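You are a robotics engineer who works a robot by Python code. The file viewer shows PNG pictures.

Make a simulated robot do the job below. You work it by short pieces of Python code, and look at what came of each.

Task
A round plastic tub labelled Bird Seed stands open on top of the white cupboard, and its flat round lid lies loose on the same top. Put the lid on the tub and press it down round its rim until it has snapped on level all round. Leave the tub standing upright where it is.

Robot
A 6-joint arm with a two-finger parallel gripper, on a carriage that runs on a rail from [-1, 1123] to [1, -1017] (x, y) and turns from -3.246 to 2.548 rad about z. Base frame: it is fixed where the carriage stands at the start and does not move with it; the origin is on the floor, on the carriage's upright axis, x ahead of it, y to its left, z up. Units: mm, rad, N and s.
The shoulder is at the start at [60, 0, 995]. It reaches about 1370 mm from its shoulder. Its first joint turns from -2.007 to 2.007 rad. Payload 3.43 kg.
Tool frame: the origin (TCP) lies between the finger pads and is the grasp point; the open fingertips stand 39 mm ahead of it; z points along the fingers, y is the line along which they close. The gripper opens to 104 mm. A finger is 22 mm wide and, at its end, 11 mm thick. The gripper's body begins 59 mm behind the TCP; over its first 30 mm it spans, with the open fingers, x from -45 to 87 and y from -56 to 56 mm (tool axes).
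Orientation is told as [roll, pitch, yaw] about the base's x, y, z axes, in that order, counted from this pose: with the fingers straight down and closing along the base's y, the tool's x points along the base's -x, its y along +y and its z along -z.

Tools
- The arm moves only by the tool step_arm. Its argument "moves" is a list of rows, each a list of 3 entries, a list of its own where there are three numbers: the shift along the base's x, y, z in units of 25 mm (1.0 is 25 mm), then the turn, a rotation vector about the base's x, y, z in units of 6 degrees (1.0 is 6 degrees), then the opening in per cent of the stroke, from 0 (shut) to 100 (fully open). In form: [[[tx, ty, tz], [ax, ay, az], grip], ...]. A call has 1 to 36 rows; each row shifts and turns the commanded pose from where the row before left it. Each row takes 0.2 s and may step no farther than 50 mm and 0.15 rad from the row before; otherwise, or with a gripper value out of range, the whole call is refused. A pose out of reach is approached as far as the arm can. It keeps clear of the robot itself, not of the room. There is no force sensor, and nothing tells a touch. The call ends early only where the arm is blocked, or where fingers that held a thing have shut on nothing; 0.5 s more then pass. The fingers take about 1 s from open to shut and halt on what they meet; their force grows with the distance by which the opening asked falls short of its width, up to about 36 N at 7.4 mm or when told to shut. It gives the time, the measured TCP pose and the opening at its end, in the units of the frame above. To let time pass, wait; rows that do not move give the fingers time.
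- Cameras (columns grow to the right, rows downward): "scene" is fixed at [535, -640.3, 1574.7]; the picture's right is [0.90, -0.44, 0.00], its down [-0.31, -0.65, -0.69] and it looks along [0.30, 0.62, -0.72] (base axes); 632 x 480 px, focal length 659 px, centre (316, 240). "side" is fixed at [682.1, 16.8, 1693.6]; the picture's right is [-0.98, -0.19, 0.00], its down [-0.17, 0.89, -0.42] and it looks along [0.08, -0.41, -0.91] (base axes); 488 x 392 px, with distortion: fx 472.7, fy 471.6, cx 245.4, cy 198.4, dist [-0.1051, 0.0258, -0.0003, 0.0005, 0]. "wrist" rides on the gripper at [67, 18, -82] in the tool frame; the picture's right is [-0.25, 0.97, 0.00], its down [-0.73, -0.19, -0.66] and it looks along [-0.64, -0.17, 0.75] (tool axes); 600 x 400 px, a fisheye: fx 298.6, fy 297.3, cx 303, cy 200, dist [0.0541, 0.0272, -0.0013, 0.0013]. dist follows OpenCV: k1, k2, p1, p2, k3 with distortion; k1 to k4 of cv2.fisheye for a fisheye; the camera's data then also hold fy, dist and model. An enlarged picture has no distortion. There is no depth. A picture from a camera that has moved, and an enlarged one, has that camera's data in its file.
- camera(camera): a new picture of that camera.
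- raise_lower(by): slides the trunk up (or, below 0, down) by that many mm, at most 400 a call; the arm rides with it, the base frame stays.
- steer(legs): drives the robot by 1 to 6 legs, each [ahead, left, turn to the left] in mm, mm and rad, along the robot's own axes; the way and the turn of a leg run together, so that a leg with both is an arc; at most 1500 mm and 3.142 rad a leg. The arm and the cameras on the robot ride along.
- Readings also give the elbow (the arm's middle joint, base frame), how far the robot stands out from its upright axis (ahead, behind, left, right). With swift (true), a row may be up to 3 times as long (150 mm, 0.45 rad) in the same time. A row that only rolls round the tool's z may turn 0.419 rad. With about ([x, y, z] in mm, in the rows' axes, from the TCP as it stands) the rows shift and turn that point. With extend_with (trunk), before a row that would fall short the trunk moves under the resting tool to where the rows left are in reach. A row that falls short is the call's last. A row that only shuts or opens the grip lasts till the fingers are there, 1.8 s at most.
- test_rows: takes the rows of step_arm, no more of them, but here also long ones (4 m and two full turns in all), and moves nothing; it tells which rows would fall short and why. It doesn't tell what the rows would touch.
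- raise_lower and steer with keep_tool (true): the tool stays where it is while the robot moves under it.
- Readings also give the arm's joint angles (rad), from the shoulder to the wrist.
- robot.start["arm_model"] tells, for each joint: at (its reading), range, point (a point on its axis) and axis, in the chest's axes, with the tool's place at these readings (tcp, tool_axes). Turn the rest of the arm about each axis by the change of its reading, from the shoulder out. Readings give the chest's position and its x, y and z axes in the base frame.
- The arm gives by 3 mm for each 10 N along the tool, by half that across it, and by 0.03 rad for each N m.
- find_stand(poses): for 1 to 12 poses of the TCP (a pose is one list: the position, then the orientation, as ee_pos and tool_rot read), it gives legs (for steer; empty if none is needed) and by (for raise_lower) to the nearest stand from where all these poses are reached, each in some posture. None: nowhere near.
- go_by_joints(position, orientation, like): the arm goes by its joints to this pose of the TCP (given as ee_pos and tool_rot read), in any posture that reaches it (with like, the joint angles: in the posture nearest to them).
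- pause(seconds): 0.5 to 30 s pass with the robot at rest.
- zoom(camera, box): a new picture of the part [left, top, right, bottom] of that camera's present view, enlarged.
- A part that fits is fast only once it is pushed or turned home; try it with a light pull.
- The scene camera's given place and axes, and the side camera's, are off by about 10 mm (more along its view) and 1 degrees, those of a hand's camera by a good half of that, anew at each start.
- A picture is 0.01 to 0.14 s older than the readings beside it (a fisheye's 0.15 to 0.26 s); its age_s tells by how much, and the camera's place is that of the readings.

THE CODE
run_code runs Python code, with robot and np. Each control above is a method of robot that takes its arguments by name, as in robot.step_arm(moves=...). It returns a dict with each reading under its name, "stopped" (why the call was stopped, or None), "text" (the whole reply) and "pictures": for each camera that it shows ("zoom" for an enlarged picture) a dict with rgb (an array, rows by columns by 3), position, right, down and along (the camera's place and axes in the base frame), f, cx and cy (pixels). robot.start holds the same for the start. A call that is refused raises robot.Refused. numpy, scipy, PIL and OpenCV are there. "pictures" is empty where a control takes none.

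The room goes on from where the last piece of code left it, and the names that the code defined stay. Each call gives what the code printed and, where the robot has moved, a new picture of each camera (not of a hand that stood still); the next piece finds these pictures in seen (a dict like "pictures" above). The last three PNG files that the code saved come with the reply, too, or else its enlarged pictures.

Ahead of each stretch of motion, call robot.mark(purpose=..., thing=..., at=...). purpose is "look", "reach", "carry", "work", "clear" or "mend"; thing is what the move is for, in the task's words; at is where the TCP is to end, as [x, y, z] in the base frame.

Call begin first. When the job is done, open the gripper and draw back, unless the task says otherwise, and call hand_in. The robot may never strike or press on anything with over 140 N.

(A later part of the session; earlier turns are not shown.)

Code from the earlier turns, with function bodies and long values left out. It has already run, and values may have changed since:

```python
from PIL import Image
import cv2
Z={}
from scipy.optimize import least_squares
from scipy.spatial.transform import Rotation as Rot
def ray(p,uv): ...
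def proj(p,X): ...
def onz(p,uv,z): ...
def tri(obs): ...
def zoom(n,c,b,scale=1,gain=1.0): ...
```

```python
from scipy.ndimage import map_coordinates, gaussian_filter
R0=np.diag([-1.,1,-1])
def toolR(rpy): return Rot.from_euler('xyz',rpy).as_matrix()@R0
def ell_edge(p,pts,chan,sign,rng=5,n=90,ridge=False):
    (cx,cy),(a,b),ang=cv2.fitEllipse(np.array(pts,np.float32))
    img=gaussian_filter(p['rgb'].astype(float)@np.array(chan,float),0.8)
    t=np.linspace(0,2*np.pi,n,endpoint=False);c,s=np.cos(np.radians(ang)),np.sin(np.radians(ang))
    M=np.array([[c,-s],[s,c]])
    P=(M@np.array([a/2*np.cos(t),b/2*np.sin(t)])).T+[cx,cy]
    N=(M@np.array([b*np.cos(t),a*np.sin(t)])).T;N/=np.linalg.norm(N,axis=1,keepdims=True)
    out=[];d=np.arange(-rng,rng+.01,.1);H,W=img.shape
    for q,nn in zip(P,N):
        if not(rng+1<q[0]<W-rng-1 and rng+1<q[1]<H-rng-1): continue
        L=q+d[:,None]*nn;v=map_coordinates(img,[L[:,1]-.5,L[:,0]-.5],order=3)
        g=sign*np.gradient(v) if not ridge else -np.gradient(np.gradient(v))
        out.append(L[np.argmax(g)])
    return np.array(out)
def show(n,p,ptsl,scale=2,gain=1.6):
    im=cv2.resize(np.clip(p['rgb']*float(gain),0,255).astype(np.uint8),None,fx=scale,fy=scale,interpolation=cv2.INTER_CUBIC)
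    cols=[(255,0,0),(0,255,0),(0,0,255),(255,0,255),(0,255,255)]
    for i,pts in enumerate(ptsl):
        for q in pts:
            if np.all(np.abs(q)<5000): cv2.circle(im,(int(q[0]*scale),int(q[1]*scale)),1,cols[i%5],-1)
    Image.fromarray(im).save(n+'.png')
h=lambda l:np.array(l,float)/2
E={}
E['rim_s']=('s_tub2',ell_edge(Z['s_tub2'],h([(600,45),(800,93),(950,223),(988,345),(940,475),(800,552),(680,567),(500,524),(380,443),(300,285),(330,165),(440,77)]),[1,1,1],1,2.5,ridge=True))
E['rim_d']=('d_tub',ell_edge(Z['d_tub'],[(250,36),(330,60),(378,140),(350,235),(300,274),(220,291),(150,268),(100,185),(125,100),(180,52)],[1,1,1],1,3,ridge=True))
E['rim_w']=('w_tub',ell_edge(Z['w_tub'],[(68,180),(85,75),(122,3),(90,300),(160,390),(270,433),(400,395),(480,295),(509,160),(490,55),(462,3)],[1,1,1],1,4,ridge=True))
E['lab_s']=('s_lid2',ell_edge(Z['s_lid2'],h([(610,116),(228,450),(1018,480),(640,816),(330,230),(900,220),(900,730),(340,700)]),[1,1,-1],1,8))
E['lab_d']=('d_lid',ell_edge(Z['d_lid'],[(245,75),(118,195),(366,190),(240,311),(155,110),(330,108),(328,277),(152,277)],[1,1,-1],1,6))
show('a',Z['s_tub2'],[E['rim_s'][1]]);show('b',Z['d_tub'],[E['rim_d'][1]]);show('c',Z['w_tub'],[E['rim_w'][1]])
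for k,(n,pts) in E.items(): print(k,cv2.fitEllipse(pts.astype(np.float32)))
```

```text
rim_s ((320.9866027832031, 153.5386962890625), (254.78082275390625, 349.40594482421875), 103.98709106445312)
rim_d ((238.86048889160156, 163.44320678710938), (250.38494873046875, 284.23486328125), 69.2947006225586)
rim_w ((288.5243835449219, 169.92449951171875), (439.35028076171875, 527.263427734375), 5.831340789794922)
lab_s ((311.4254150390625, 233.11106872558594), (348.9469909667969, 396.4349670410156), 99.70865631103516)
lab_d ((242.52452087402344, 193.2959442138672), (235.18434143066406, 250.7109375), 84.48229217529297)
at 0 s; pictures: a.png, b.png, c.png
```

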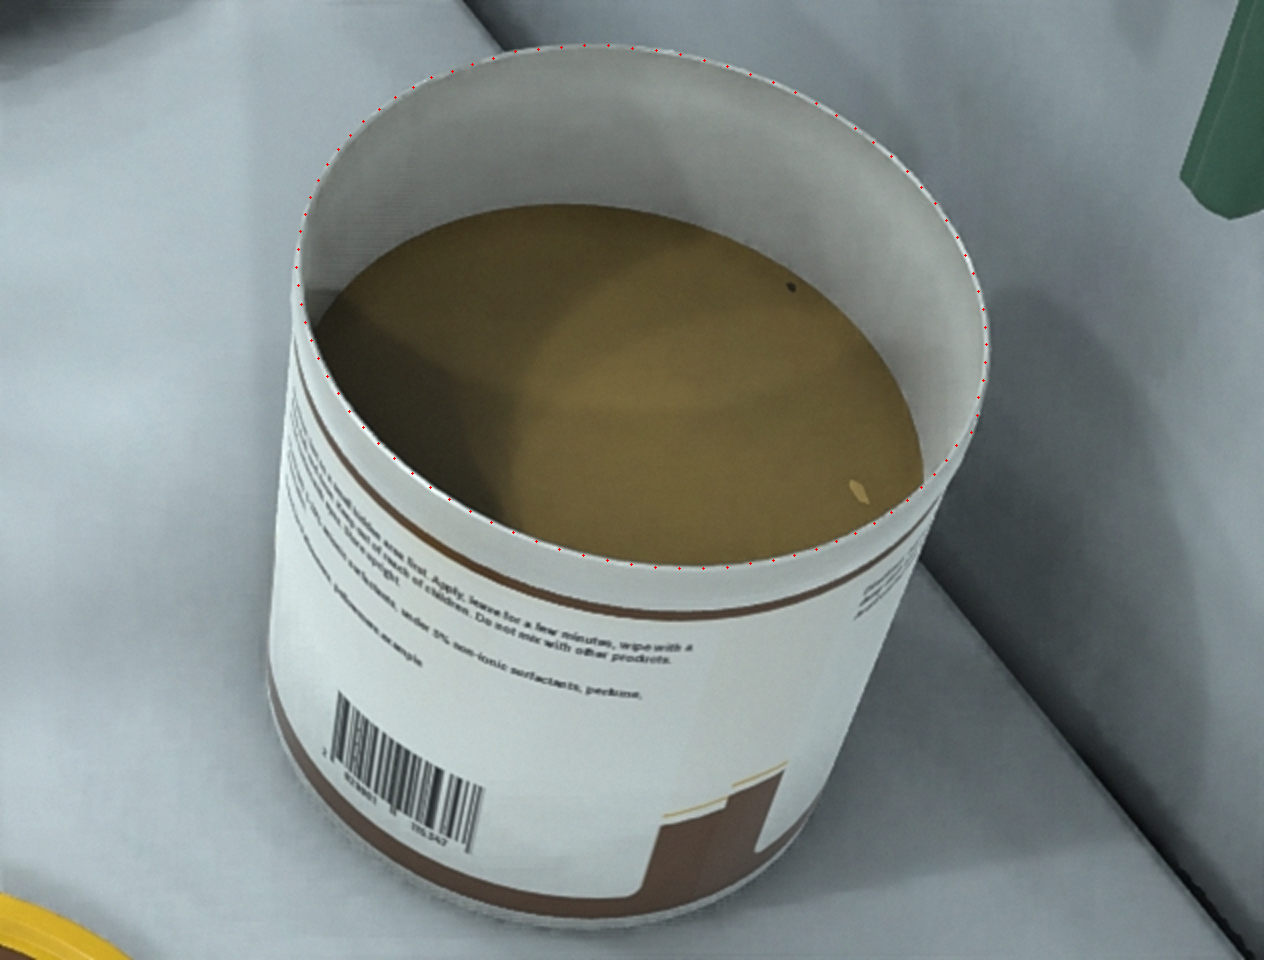

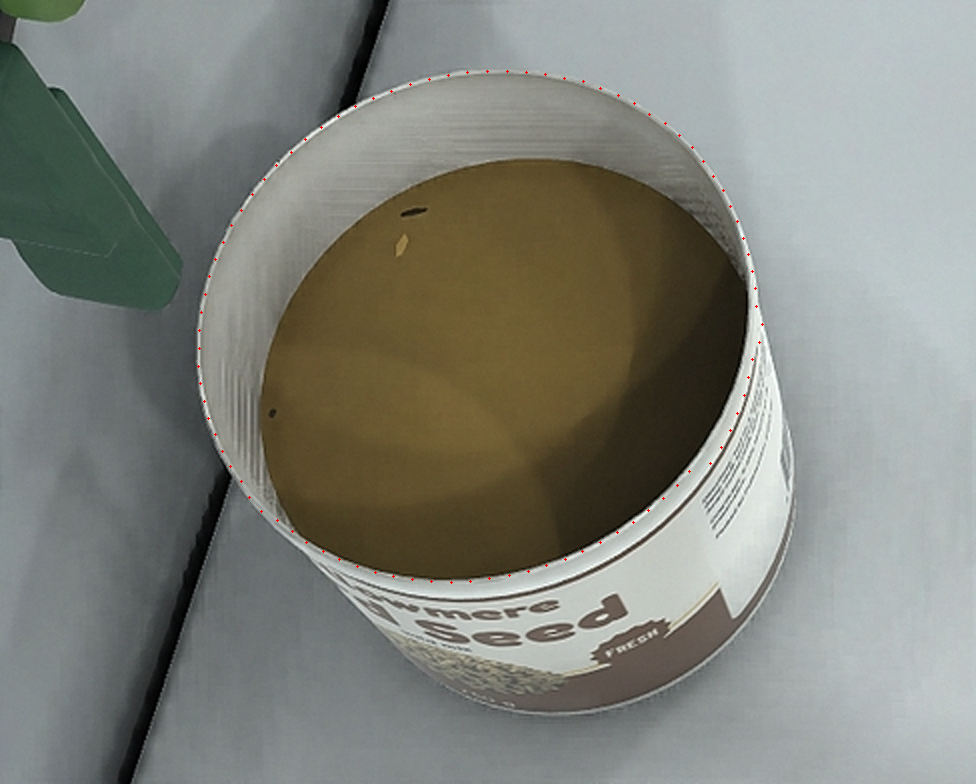

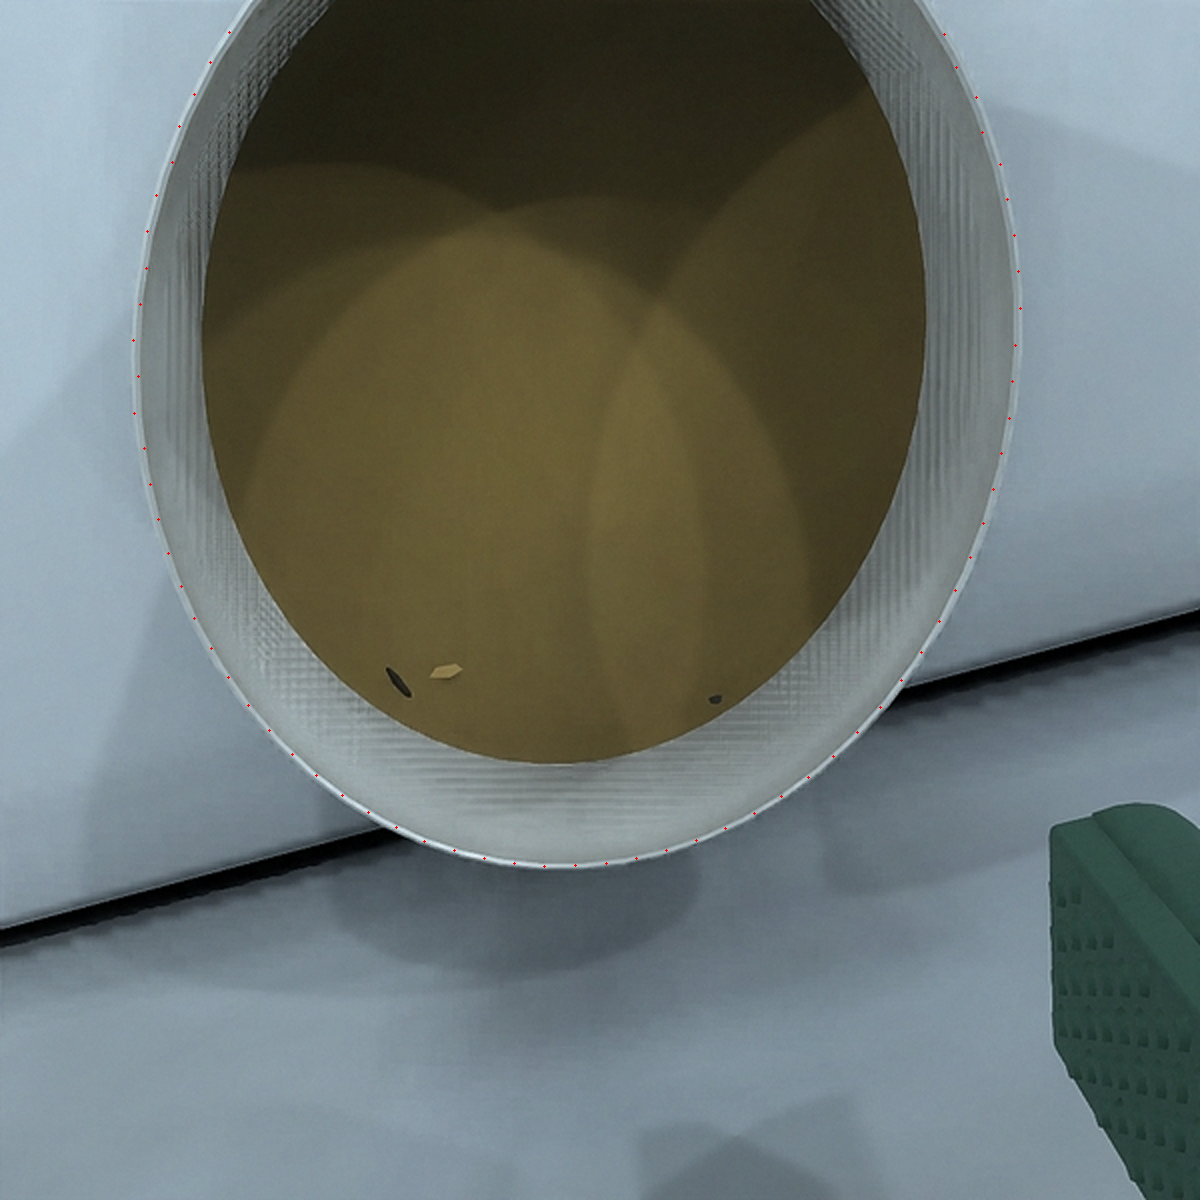

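```python
def corr(p,c):
    M=np.stack([p['right'],p['down'],p['along']],1)
    U,_,Vt=np.linalg.svd(M);M=U@Vt
    M2=M@Rot.from_rotvec(c[3:6]).as_matrix()
    q=dict(p);q['position']=p['position']+M@c[:3];q['right'],q['down'],q['along']=M2.T
    return q
st=robot.start
# the tool pose implied by the wrist camera's nominal data
T0=np.array(st['ee_pos']);print(st['tool_rot'],T0)
Rt0=toolR(st['tool_rot'])
print(Rt0.T@(Z['w_f']['position']-T0))
PT={'dot':[('s_tub2',h((791,287))),('d_tub',h((272,413))),('w_tub',h((715,699)))],
'light':[('s_tub2',h((859,492))),('d_tub',h((401,245))),('w_tub',h((446,671)))],
'long':[('d_tub',h((414,212))),('w_tub',h((398,682)))],
'disp1':[('s_scale',h((375,642))),('d_scale',h((769,605)))],
'disp2':[('s_scale',h((270,681))),('d_scale',h((859,621)))],
'H':[('s_scale',h((948,266))),('d_scale',h((107,694)))],
}
FO=[('s_fing',h((317,461)),(1,1)),('s_fing',h((415,427)),(-1,1)),('s_fing',h((687,866)),(1,-1)),('d_fing',h((529,703)),(1,1)),
('w_f',h((233,619)),(1,-1)),('w_f',h((300,735)),(-1,-1)),('w_f',h((990,433)),(1,1)),('w_f',h((993,578)),(-1,1))]
FO=[(n,uv,s,T0,Rt0,104.2) for n,uv,s in FO]
back=[('s_scale',h([(1020,2),(1262,300)])),('s_tub2',h([(922,566),(1243,958)])),('d_scale',h([(79,2),(2,240)])),('d_tub',h([(231,478),(133,782),(388,2)])),('w_f',h([(270,505),(540,433),(895,335),(1198,256)]))]
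names=list(PT)
def unpack(x):
    return dict(s=x[0:6],d=x[6:12],w=x[12:18],rim=x[18:22],lab=x[22:26],fw=x[26],fz=x[27],back=x[28:31],pts=x[31:].reshape(-1,3))
def cam(n,u): return corr(Z[n],u[n[0]])
def circres(p,pts,c):
    P=onz(p,pts,c[2]);return np.linalg.norm(P[:,:2]-c[:2],axis=1)-c[3]
def res(x):
    u=unpack(x);r=[]
    for k,s in (('s',1),('d',1),('w',.55)):
        r+=list(u[k]/(s*np.array([6,6,10,.011,.011,.011])))
    for k,(n,pts) in E.items(): r+=list(circres(cam(n,u),pts,u[k[:3]])/0.6)
    for X,k in zip(u['pts'],names):
        for n,uv in PT[k]: r+=list((proj(cam(n,u),X)[0]-uv)/0.7)
    P=u['pts'];r+=[(P[3,2]-P[4,2])/.2,(P[3,2]-P[5,2])/.4,(P[0,2]-P[1,2])/.7]
    for n,uv,s,T,R,g in FO:
        X=T+R@[s[0]*u['fw'],s[1]*g/2,u['fz']];r+=list((proj(cam(n,u),X)[0]-uv)/1.5)
    r+=[(u['fw']-11)/1,(u['fz']-39)/.5]
    for n,uv in back:
        Q=onz(cam(n,u),uv,u['back'][2]);r+=list((Q[:,0]-u['back'][0]-u['back'][1]*(Q[:,1]+250))/1.0)
    return np.array(r)
x0=np.r_[np.zeros(18),903,-247,960,54,754,-289,867,48,11,39,1000,0,860,np.concatenate([tri([(Z[n],uv) for n,uv in PT[k]])[0] for k in names])]
sol=least_squares(res,x0,x_scale='jac');U=unpack(sol.x);SD=unpack(np.sqrt(np.diag(np.linalg.inv(sol.jac.T@sol.jac))))
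np.set_printoptions(precision=3,suppress=True)
for k in U: print(k,U[k],'+-',SD[k] if k!='pts' else '')
print(sol.cost,sol.fun[-65:])
C=lambda n:cam(n,U)
zt=U['lab'][2]-7
print('front edge',onz(C('s_all'),h([(210,290),(330,570),(490,955)]),zt),onz(C('d_all'),h([(668,250),(636,490),(595,780)]),zt))
print('side edge',onz(C('d_all'),h([(260,153),(640,218)]),zt))
print('lid outer',np.linalg.norm(onz(C('s_lid2'),h([(151,470),(1096,490),(610,52),(350,135),(900,140)]),U['lab'][2])[:,:2]-U['lab'][:2],axis=1))
for dz in (4,6,8,10):
  print('lid bottom',dz,np.linalg.norm(onz(C('s_lid2'),h([(630,920),(400,866),(900,850)]),U['lab'][2]-dz)[:,:2]-U['lab'][:2],axis=1),
  'tub bottom',np.linalg.norm(onz(C('s_tub2'),h([(580,928),(400,876),(750,882)]),U['lab'][2]-dz)[:,:2]-U['rim'][:2],axis=1))
```

```text
[0.0, 0.0, 0.0] [ 949.9 -267.3 1090.6]
[ 67.   18.  -83.2]
s [ 7.446  2.838  7.543  0.008  0.012 -0.011] +- [2.486 1.737 3.033 0.002 0.003 0.003]
d [-9.394 -2.806 11.5   -0.006 -0.001 -0.004] +- [2.361 2.214 2.924 0.003 0.003 0.003]
w [ 0.201  2.44  -4.767  0.007 -0.     0.   ] +- [0.692 0.634 0.636 0.003 0.004 0.003]
rim [ 915.981 -247.209  961.553   53.292] +- [0.409 0.325 0.943 0.227]
lab [ 769.789 -288.046  864.411   47.58 ] +- [0.843 0.718 1.497 0.214]
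fw 10.442144606833752 +- 0.18794409446963653
fz 39.021288830299326 +- 0.4949279968580459
back [990.645  -0.002 857.231] +- [1.406 0.004 2.918]
pts [[ 961.97  -232.863  925.23 ]
 [ 947.202 -273.134  925.108]
 [ 947.025 -281.006  924.271]
 [ 761.966  -25.545  874.877]
 [ 738.633  -26.403  874.841]
 [ 920.765   26.958  874.953]] +- 
57.55935572662618 [-0.042  0.08  -0.059 -0.225  0.3    0.165 -0.239  0.37   0.298 -0.189
 -0.022  0.378 -0.119  0.145  0.359  0.245 -0.001  0.099  0.149  0.506
  0.067  0.49   0.386  0.529 -0.465  0.811  0.028 -0.478  0.374 -0.589
 -0.166  0.178 -0.191  0.175 -0.331 -0.251  0.033 -0.294  0.718  0.165
  1.004 -0.898  0.664 -0.188  0.216 -0.547 -0.001  0.066 -0.01   0.494
 -0.558  0.043  0.491  0.089 -0.258 -0.196 -0.108 -0.45  -0.34  -0.742
 -0.45   0.856  0.841 -0.124  0.393]
front edge [[ 624.161  340.579  857.411]
 [ 625.227  -11.644  857.411]
 [ 623.659 -320.371  857.411]] [[ 622.287 -410.327  857.411]
 [ 620.453 -216.152  857.411]
 [ 620.103  -21.47   857.411]]
side edge [[ 959.246 -433.106  857.411]
 [ 647.665 -434.041  857.411]]
lid outer [56.83  56.892 57.037 55.064 57.306]
lid bottom 4 [58.287 58.573 58.092] tub bottom [49.498 49.359 49.288]
lid bottom 6 [57.272 57.632 57.336] tub bottom [48.171 48.049 48.516]
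lid bottom 8 [56.258 56.693 56.589] tub bottom [46.848 46.744 47.776]
lid bottom 10 [55.244 55.759 55.853] tub bottom [45.53  45.445 47.07 ]
at 0 s; pictures: none, as the robot has not moved
```

```python
from scipy.interpolate import CubicSpline
CMD=T0.copy(); GR=100
def bez(P,n):
    P=np.array(P,float);s=np.linspace(0,1,400)[:,None]
    Q=[p[None,:] for p in P]
    while len(Q)>1: Q=[(1-s)*a+s*b for a,b in zip(Q[:-1],Q[1:])]
    Q=Q[0];L=np.r_[0,np.cumsum(np.linalg.norm(np.diff(Q,axis=0),axis=1))]
    t=np.arange(1,n+1)/n;u=(3*t**2-2*t**3)*L[-1]
    return np.stack([np.interp(u,L,Q[:,i]) for i in range(3)],1)
def rows(pts,grip=None,yaws=None):
    out=[];c=CMD.copy()
    for i,p in enumerate(pts):
        g=GR if grip is None else (grip[i] if np.ndim(grip) else grip)
        out.append([list(map(float,(np.array(p)-c)/25)),[0.,0.,0. if yaws is None else float(yaws[i])/6],float(g)]);c=np.array(p,float)
    return out
def go(pts,grip=None,yaws=None):
    global CMD,GR,LAST
    m=rows(pts,grip,yaws);r=robot.step_arm(moves=m);CMD=np.array(pts[-1],float);GR=m[-1][2];LAST=r
    print('t',r['t'],'cmd',CMD,'pos',r['ee_pos'],'rot',r['tool_rot'],'grip',r['grip_width'],'stopped',r['stopped']);return r
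pre=np.array([730,-288,925.])
path=bez([CMD,[760,-285,1060],pre],11)
print(robot.test_rows(moves=rows(list(path)+[[736,-288,897],[736,-288,1020],[882,-247,1020],[882,-247,995],[965,-247,995]]))['text'])
robot.mark(purpose='reach',thing='lid',at=[736.5,-288,897])
r=go(path);print(r['text'])
T1=np.array(r['ee_pos']);Rt1=toolR(r['tool_rot'])
zoom('w1','wrist',[140,10,460,330],2,1.6)
zoom('s1','scene',[270,290,430,460],2,1.8)
```

```text
would fall short: row 7, 8, 9, 10, 11, 12, 13 (row 7: the arm would meet the robot's body; short by 13.0 mm and 0.0 rad; another posture of the arm reaches the last pose; with extend_with the robot looks for a place from which the rows are in reach)
t 1.9 cmd [ 730. -288.  925.] pos [787.4, -281.1, 1023.2] rot [0.0, -0.002, 0.0] grip 104.2 stopped None
t: 1.9
ee_pos: [787.4, -281.1, 1023.2]
tool_rot: [0.0, -0.002, 0.0]
grip_width: 104.2
joint angles: [0.37, 0.6, 0.0, 1.78, 0.0, 0.761, -0.372]
elbow: [459.5, -155.4, 1540.8]
out of reach, approached as far as the arm can: row 7 (row 7: the arm would meet the robot's body; short by 26.0 mm and 0.0 rad)
joints allow a turn about the tool's z of: [3.316, -2.618]
trunk travel left (down, up): [-610.0, 380.0]
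robot x, y, heading: [-1.7, 2.2, -0.002]
stands out: [858.0, 247.0, 1353.0, 1247.0]
chest position: [-0.5, 0.2, 994.5]
chest axes: [[1.0, 0.0001, 0.0], [-0.0001, 1.0, 0.0], [0.0, 0.0, 1.0]]
at 2 s; pictures: scene, wrist, side, w1.png, s1.png
```

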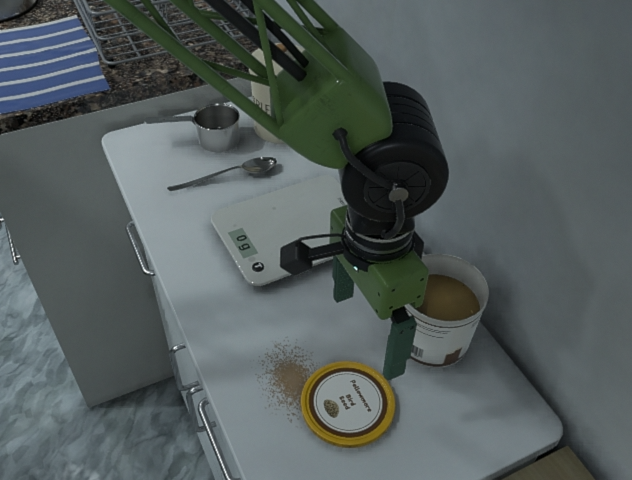

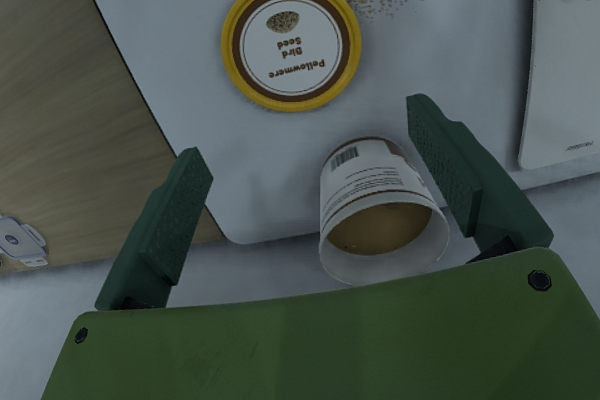

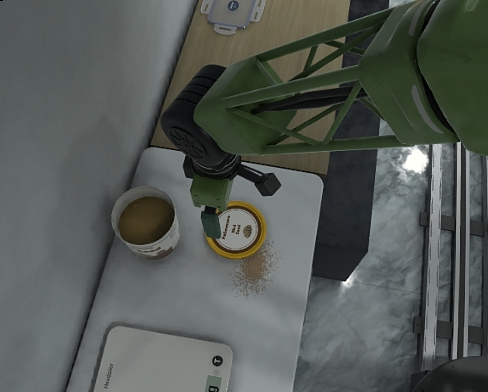

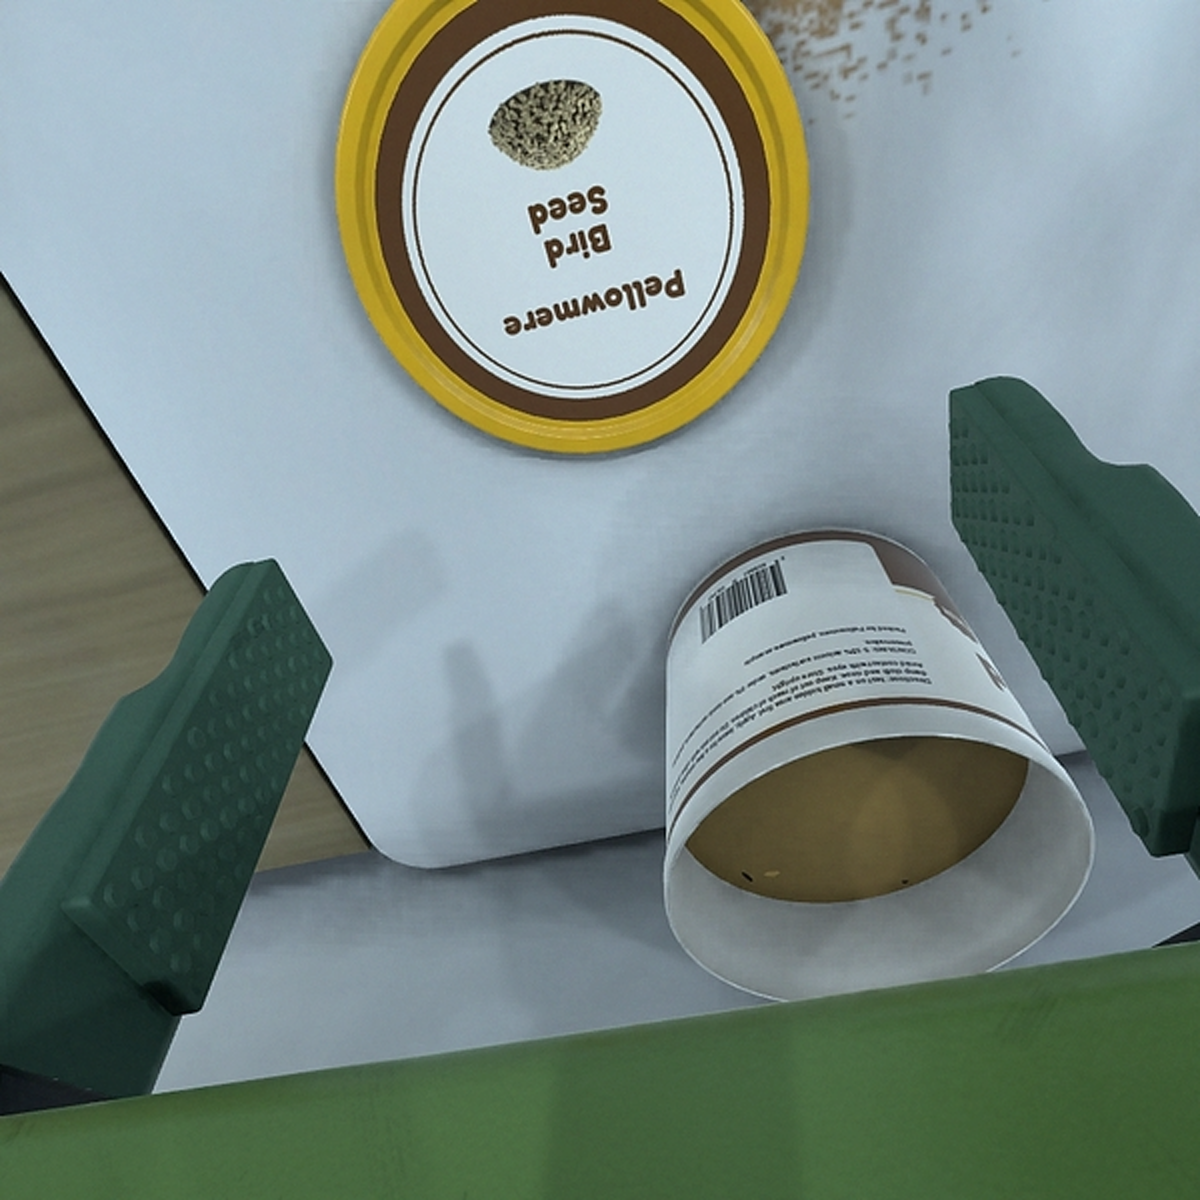

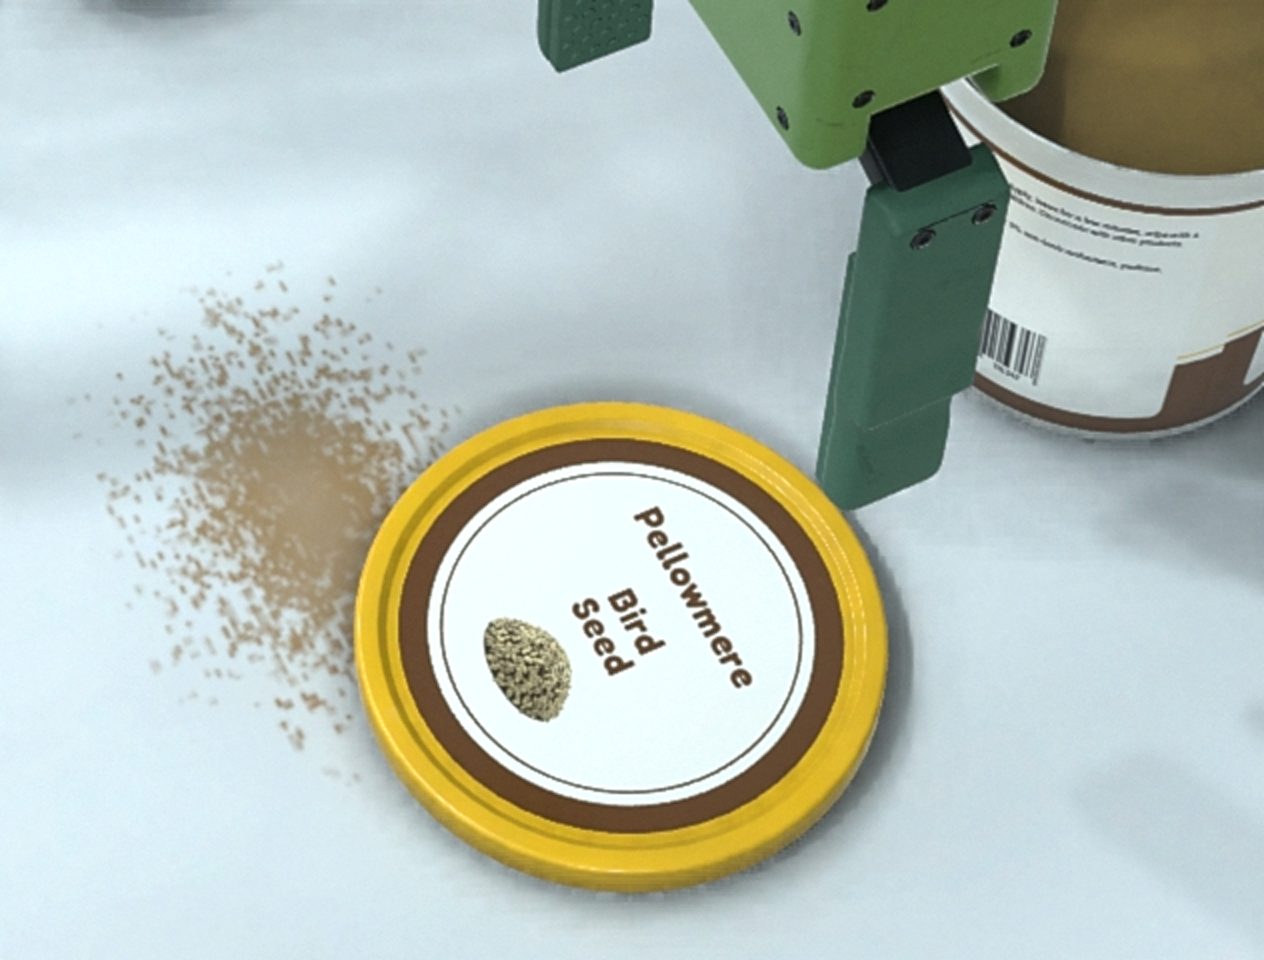

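```python
CMD=T1.copy()
poses=[[730,-288,925],[728,-288,897],[737,-288,897],[737,-288,960],[760,-282,1015],[882,-247,1020],[882,-247,995],[965,-247,995],[866,-247,1020],[916,-297,1000],[916,-197,1000]]
print(robot.find_stand(poses=[p+[0,0,0] for p in poses])['text'])
for p in poses:
    print(p,robot.test_rows(moves=rows([p]))['text'])
E['rim_w1']=('w1',ell_edge(Z['w1'],h([(665,890),(690,835),(770,772),(900,736),(1020,752),(1093,840),(1070,905),(1000,965),(780,999),(690,955)]),[1,1,1],1,2.5,ridge=True))
q=E['rim_w1'][1];E['rim_w1']=('w1',q[q[:,1]*2<1000-(q[:,0]*2-790)*0.135-10])
E['lab_w1']=('w1',ell_edge(Z['w1'],h([(375,190),(410,60),(475,3),(665,3),(740,80),(771,210),(720,350),(580,420),(440,355)]),[1,1,-1],1,5))
PT['dot'].append(('w1',h((905,881))));PT['light'].append(('w1',h((771,874))));PT['long'].append(('w1',h((748,877))))
FO+=[('s1',h((558,72)),(1,1),T1,Rt1,104.2),('s1',h((650,37)),(-1,1),T1,Rt1,104.2),('s1',h((815,480)),(1,-1),T1,Rt1,104.2)]
sol=least_squares(res,sol.x,x_scale='jac');U=unpack(sol.x);SD=unpack(np.sqrt(np.diag(np.linalg.inv(sol.jac.T@sol.jac))))
for k in U: print(k,U[k],'+-',SD[k] if k!='pts' else '')
print(sol.cost,sol.fun[-75:])
print(Rt1.T@(Z['w1']['position']-T1))
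print('lid outer',np.linalg.norm(onz(C('w1'),h([(335,180),(809,190),(580,453),(400,370),(750,370)]),U['lab'][2])[:,:2]-U['lab'][:2],axis=1))
```

```text
legs: [[0.1, -74.0, 0.0]]
by: 0.0
[730, -288, 925] would fall short: row 1 (row 1: the arm would meet the robot's body; short by 113.0 mm and 0.0 rad; no clear posture reaches the last pose from here; it does with the tool turned by [-0.262, 0.0, 0.0] rad about the base axes; with extend_with the robot looks for a place from which the rows are in reach)
[728, -288, 897] would fall short: row 1 (row 1: the arm would meet the robot's body; short by 139.0 mm and 0.0 rad; no clear posture reaches the last pose from here; it does with the tool turned by [-0.262, 0.0, 0.0] rad about the base axes; with extend_with the robot looks for a place from which the rows are in reach)
[737, -288, 897] would fall short: row 1 (row 1: the arm would meet the robot's body; short by 135.0 mm and 0.0 rad; no clear posture reaches the last pose from here; it does with the tool turned by [-0.262, 0.0, 0.0] rad about the base axes; with extend_with the robot looks for a place from which the rows are in reach)
[737, -288, 960] would fall short: row 1 (row 1: the arm would meet the robot's body; short by 81.0 mm and 0.0 rad; no clear posture reaches the last pose from here; it does with the tool turned by [-0.262, 0.0, 0.0] rad about the base axes; with extend_with the robot looks for a place from which the rows are in reach)
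[760, -282, 1015] would fall short: row 1 (row 1: the arm would meet the robot's body; short by 28.0 mm and 0.0 rad; no clear posture reaches the last pose from here; it does with the tool turned by [-0.262, 0.0, 0.0] rad about the base axes; with extend_with the robot looks for a place from which the rows are in reach)
[882, -247, 1020] every row is in reach
[882, -247, 995] every row is in reach
[965, -247, 995] every row is in reach
[866, -247, 1020] every row is in reach
[916, -297, 1000] every row is in reach
[916, -197, 1000] every row is in reach
s [ 6.341 -1.825 -5.838  0.003  0.009 -0.01 ] +- [1.568 1.47  0.823 0.002 0.002 0.001]
d [-8.078 -3.734 -2.276 -0.008  0.001 -0.008] +- [1.81  1.988 0.858 0.002 0.002 0.001]
w [-1.211  3.138 -6.362  0.008  0.01  -0.001] +- [0.423 0.452 0.561 0.001 0.002 0.001]
rim [ 915.819 -246.44   959.632   54.258] +- [0.268 0.218 0.621 0.047]
lab [ 766.512 -288.425  861.337   48.425] +- [0.324 0.266 0.742 0.06 ]
fw 10.538343169619798 +- 0.17015470322772308
fz 39.118554859336754 +- 0.49458042309281147
back [992.408  -0.006 851.494] +- [1.132 0.002 2.577]
pts [[ 962.748 -231.487  922.062]
 [ 947.874 -272.609  922.046]
 [ 947.446 -280.316  922.339]
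 [ 758.175  -20.921  871.112]
 [ 734.396  -21.817  871.131]
 [ 919.853   32.747  870.822]] +- 
138.9667817026671 [ 0.087 -0.448 -0.264 -0.468  0.721 -0.812  0.026 -0.418  0.411  0.117
 -0.35  -0.486  0.593 -0.982 -0.148  0.366 -0.317 -0.871  0.261 -0.344
 -0.561 -0.337  0.295  0.24   0.521 -0.033  0.511  0.269  0.148  0.203
  0.278 -0.895 -0.615 -0.513 -0.994 -0.095  0.725  0.023  0.351  1.841
  0.529  1.741 -1.133  0.583  2.622 -2.752  1.198 -1.597  0.415 -1.727
 -1.969  0.424 -2.242  0.545  0.769 -2.902  0.441 -2.624 -0.439 -7.205
 -0.462  0.237  0.66   0.173 -0.35  -0.347 -0.301 -0.56  -0.667 -0.983
 -0.939  1.48   1.288  0.089  0.457]
[ 68.335  14.    -82.737]
lid outer [57.931 57.576 57.675 58.959 58.025]
at 2 s; pictures: scene, wrist, side
```

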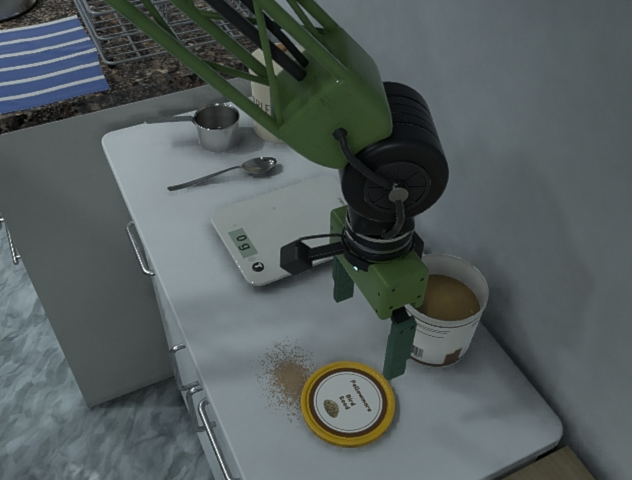

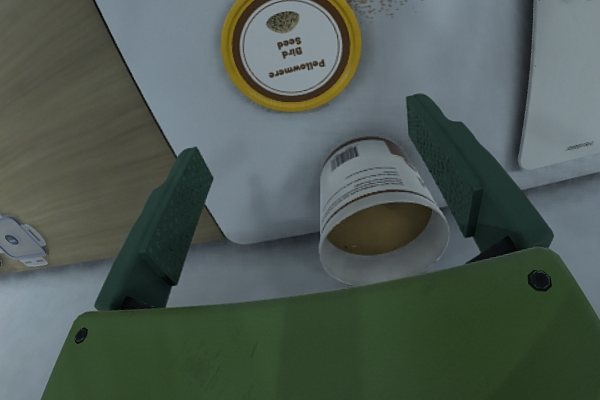

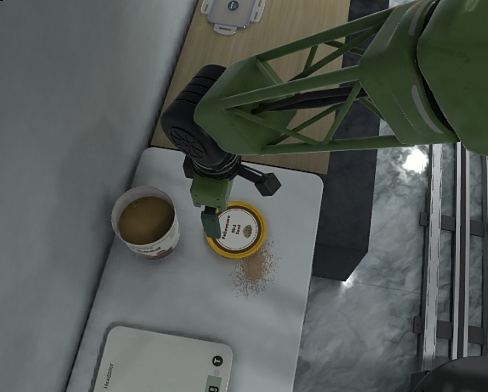

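```python
AM=robot.start['arm_model']
def fk(r):
    R=np.eye(3);t=np.zeros(3)
    for q,q0,p,a in zip(r['joint angles'],AM['at'],AM['point'],AM['axis']):
        a=np.array(a,float);p=np.array(p,float)
        if np.linalg.norm(a)<.5: continue
        Rj=Rot.from_rotvec(a/np.linalg.norm(a)*(q-q0)).as_matrix()
        t=t+R@(p-Rj@p);R=R@Rj
    A=np.array(r['chest axes']).T
    return np.array(r['chest position'])+A@(R@np.array(AM['tcp'])+t),A@R@np.array(AM['tool_axes']).T
print(fk(robot.start)[0],T0);print(fk(LAST)[0],T1)
c=robot.camera(camera='wrist');print(c['text'],list(c))
for p in (Z['w_f'],Z['w1'],seen['wrist'],c['pictures']['wrist']):
    print(p['position'],[list(map(float,p[k])) for k in('right','down','along')])
print(robot.test_rows(moves=[[[0,0,0],[0,0,0],100]]))
zoom('w1b','wrist',[140,10,460,330],1,1.6)
for n in ('w1','w1b'):
    print(cv2.fitEllipse(ell_edge(Z[n],E['lab_w1'][1],[1,1,-1],1,5).astype(np.float32)))
```

```text
[ 949.897 -265.485 1090.517] [ 949.9 -267.3 1090.6]
[ 785.852 -281.457 1022.502] [ 787.4 -281.1 1023.2]
taken ['stopped', 'text', 'taken', 'pictures']
[ 882.9 -249.3 1173.8] [[0.2522, 0.9677, 0.0002], [0.7292, -0.1902, 0.6574], [0.6361, -0.1656, -0.7536]]
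[ 718.9 -267.1 1105.8] [[0.2535, 0.9673, 0.0001], [0.7287, -0.191, 0.6577], [0.6362, -0.1667, -0.7533]]
[ 718.9 -267.1 1105.8] [[0.2535, 0.9673, 0.0001], [0.7287, -0.191, 0.6577], [0.6362, -0.1667, -0.7533]]
[ 718.9 -267.1 1105.8] [[0.2535, 0.9673, 0.0001], [0.7287, -0.191, 0.6577], [0.6362, -0.1667, -0.7533]]
{'stopped': None, 'text': 'every row is in reach', 'every row is in reach': '', 'pictures': {}}
((286.3258972167969, 99.364013671875), (197.41432189941406, 222.90415954589844), 173.46424865722656)
((286.326171875, 99.37305450439453), (197.4194793701172, 222.88711547851562), 173.4810028076172)
at 2 s; pictures: scene, wrist, side, w1b.png
```

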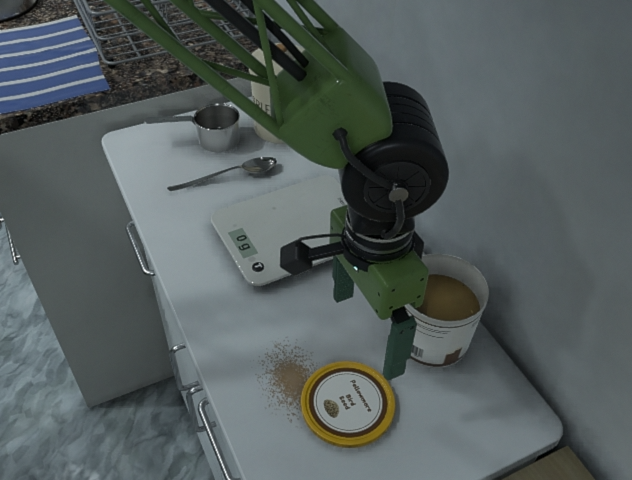

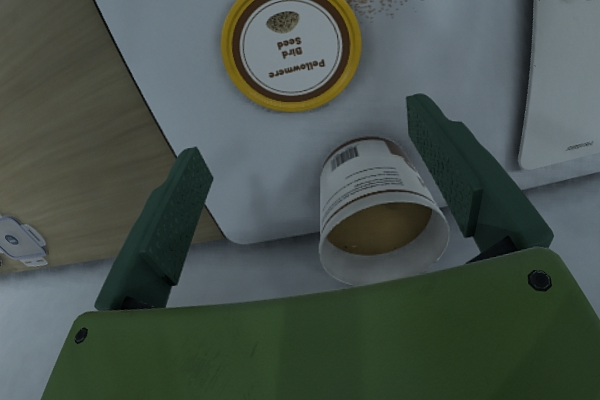

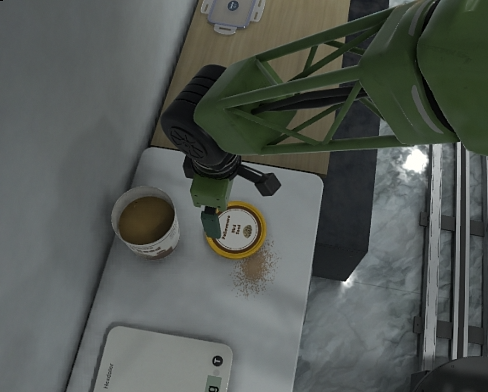

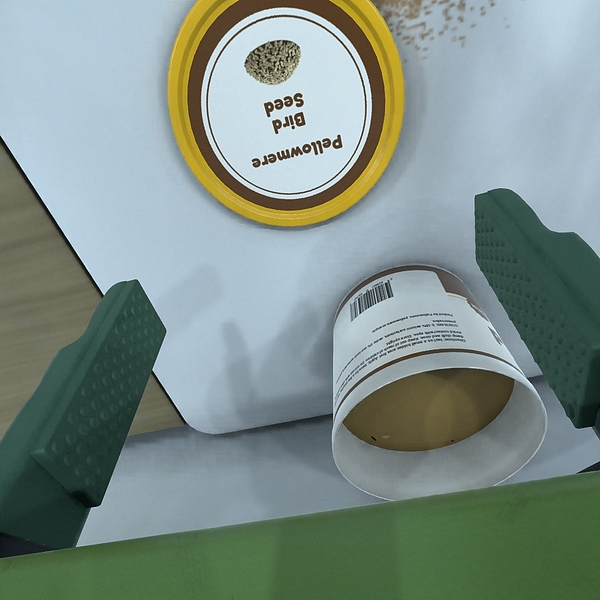

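```python
POSES=[dict(r=robot.start,cam=Z['w_f']),dict(r=LAST,cam=Z['w1'])]
robot.mark(purpose='reach',thing='lid',at=[733,-288,895])
r=robot.steer(legs=[[0,-110,0]],keep_tool=True);print(r['text']);LAST=r
print(fk(r)[0]);CMD=fk(r)[0]
print(robot.test_rows(moves=rows([[750,-285,990],[724,-288,925],[724,-288,892],[735,-288,892],[735,-288,960],[760,-282,1020],[882,-247,1020],[882,-247,990],[860,-247,1030],[916,-297,1030],[965,-247,990],[916,-197,990]]))['text'])
```

```text
t: 4.5
ee_pos: [787.9, -283.6, 1022.2]
tool_rot: [0.0, 0.0, 0.002]
grip_width: 104.2
joint angles: [0.234, 0.565, 0.0, 1.857, 0.0, 0.717, -0.232]
elbow: [455.7, -204.1, 1554.5]
trunk travel left (down, up): [-610.0, 380.0]
robot x, y, heading: [-4.0, -108.9, 0.004]
stands out: [855.0, 247.0, 1464.0, 1136.0]
chest position: [-0.1, -110.9, 996.1]
chest axes: [[1.0, 0.0014, -0.0001], [-0.0014, 1.0, 0.0002], [0.0001, -0.0002, 1.0]]
[ 787.045 -283.093 1024.154]
every row is in reach
at 5 s; pictures: scene, wrist, side
```

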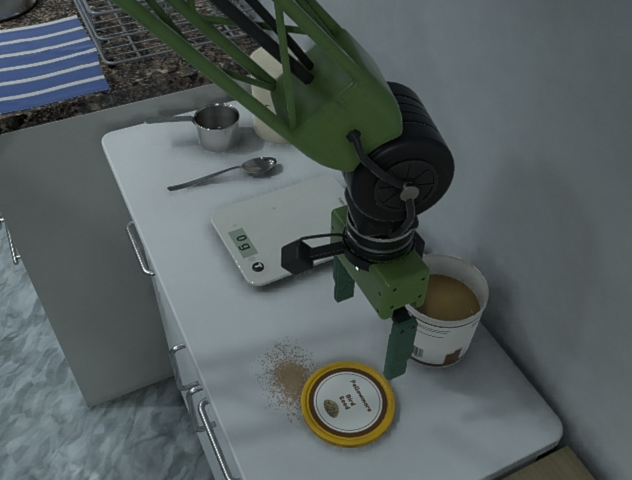

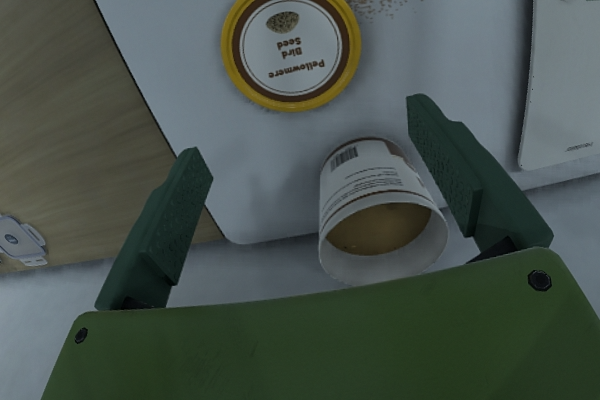

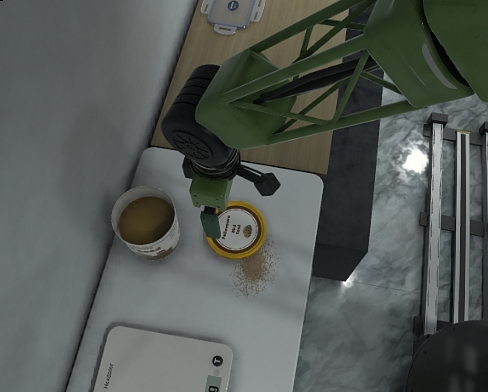

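```python
zoom('w2','wrist',[140,10,460,330],1,1.6);POSES.append(dict(r=LAST,cam=Z['w2']));print(Z['w2']['position'])
CMD=np.array([787.2,-283,1023.])
robot.mark(purpose='reach',thing='lid',at=[733,-288,895])
r=go(bez([CMD,[730,-287,985],[725,-288,918]],8));print(fk(r)[0])
zoom('w3','wrist',[140,10,460,330],2,1.6);POSES.append(dict(r=LAST,cam=Z['w3']));print(Z['w3']['position'])
zoom('s3','scene',[260,310,420,460],2,1.8)
zoom('d3','side',[190,170,310,280],2,1.8)
```

```text
[ 720.3 -265.6 1106.5]
t 6.5 cmd [ 725. -288.  918.] pos [724.2, -287.2, 918.0] rot [0.0, 0.0, 0.002] grip 104.2 stopped None
[ 723.92  -287.413  918.681]
[ 656.9 -270.8 1000.3]
at 7 s; pictures: scene, wrist, side, w3.png, s3.png, d3.png
```

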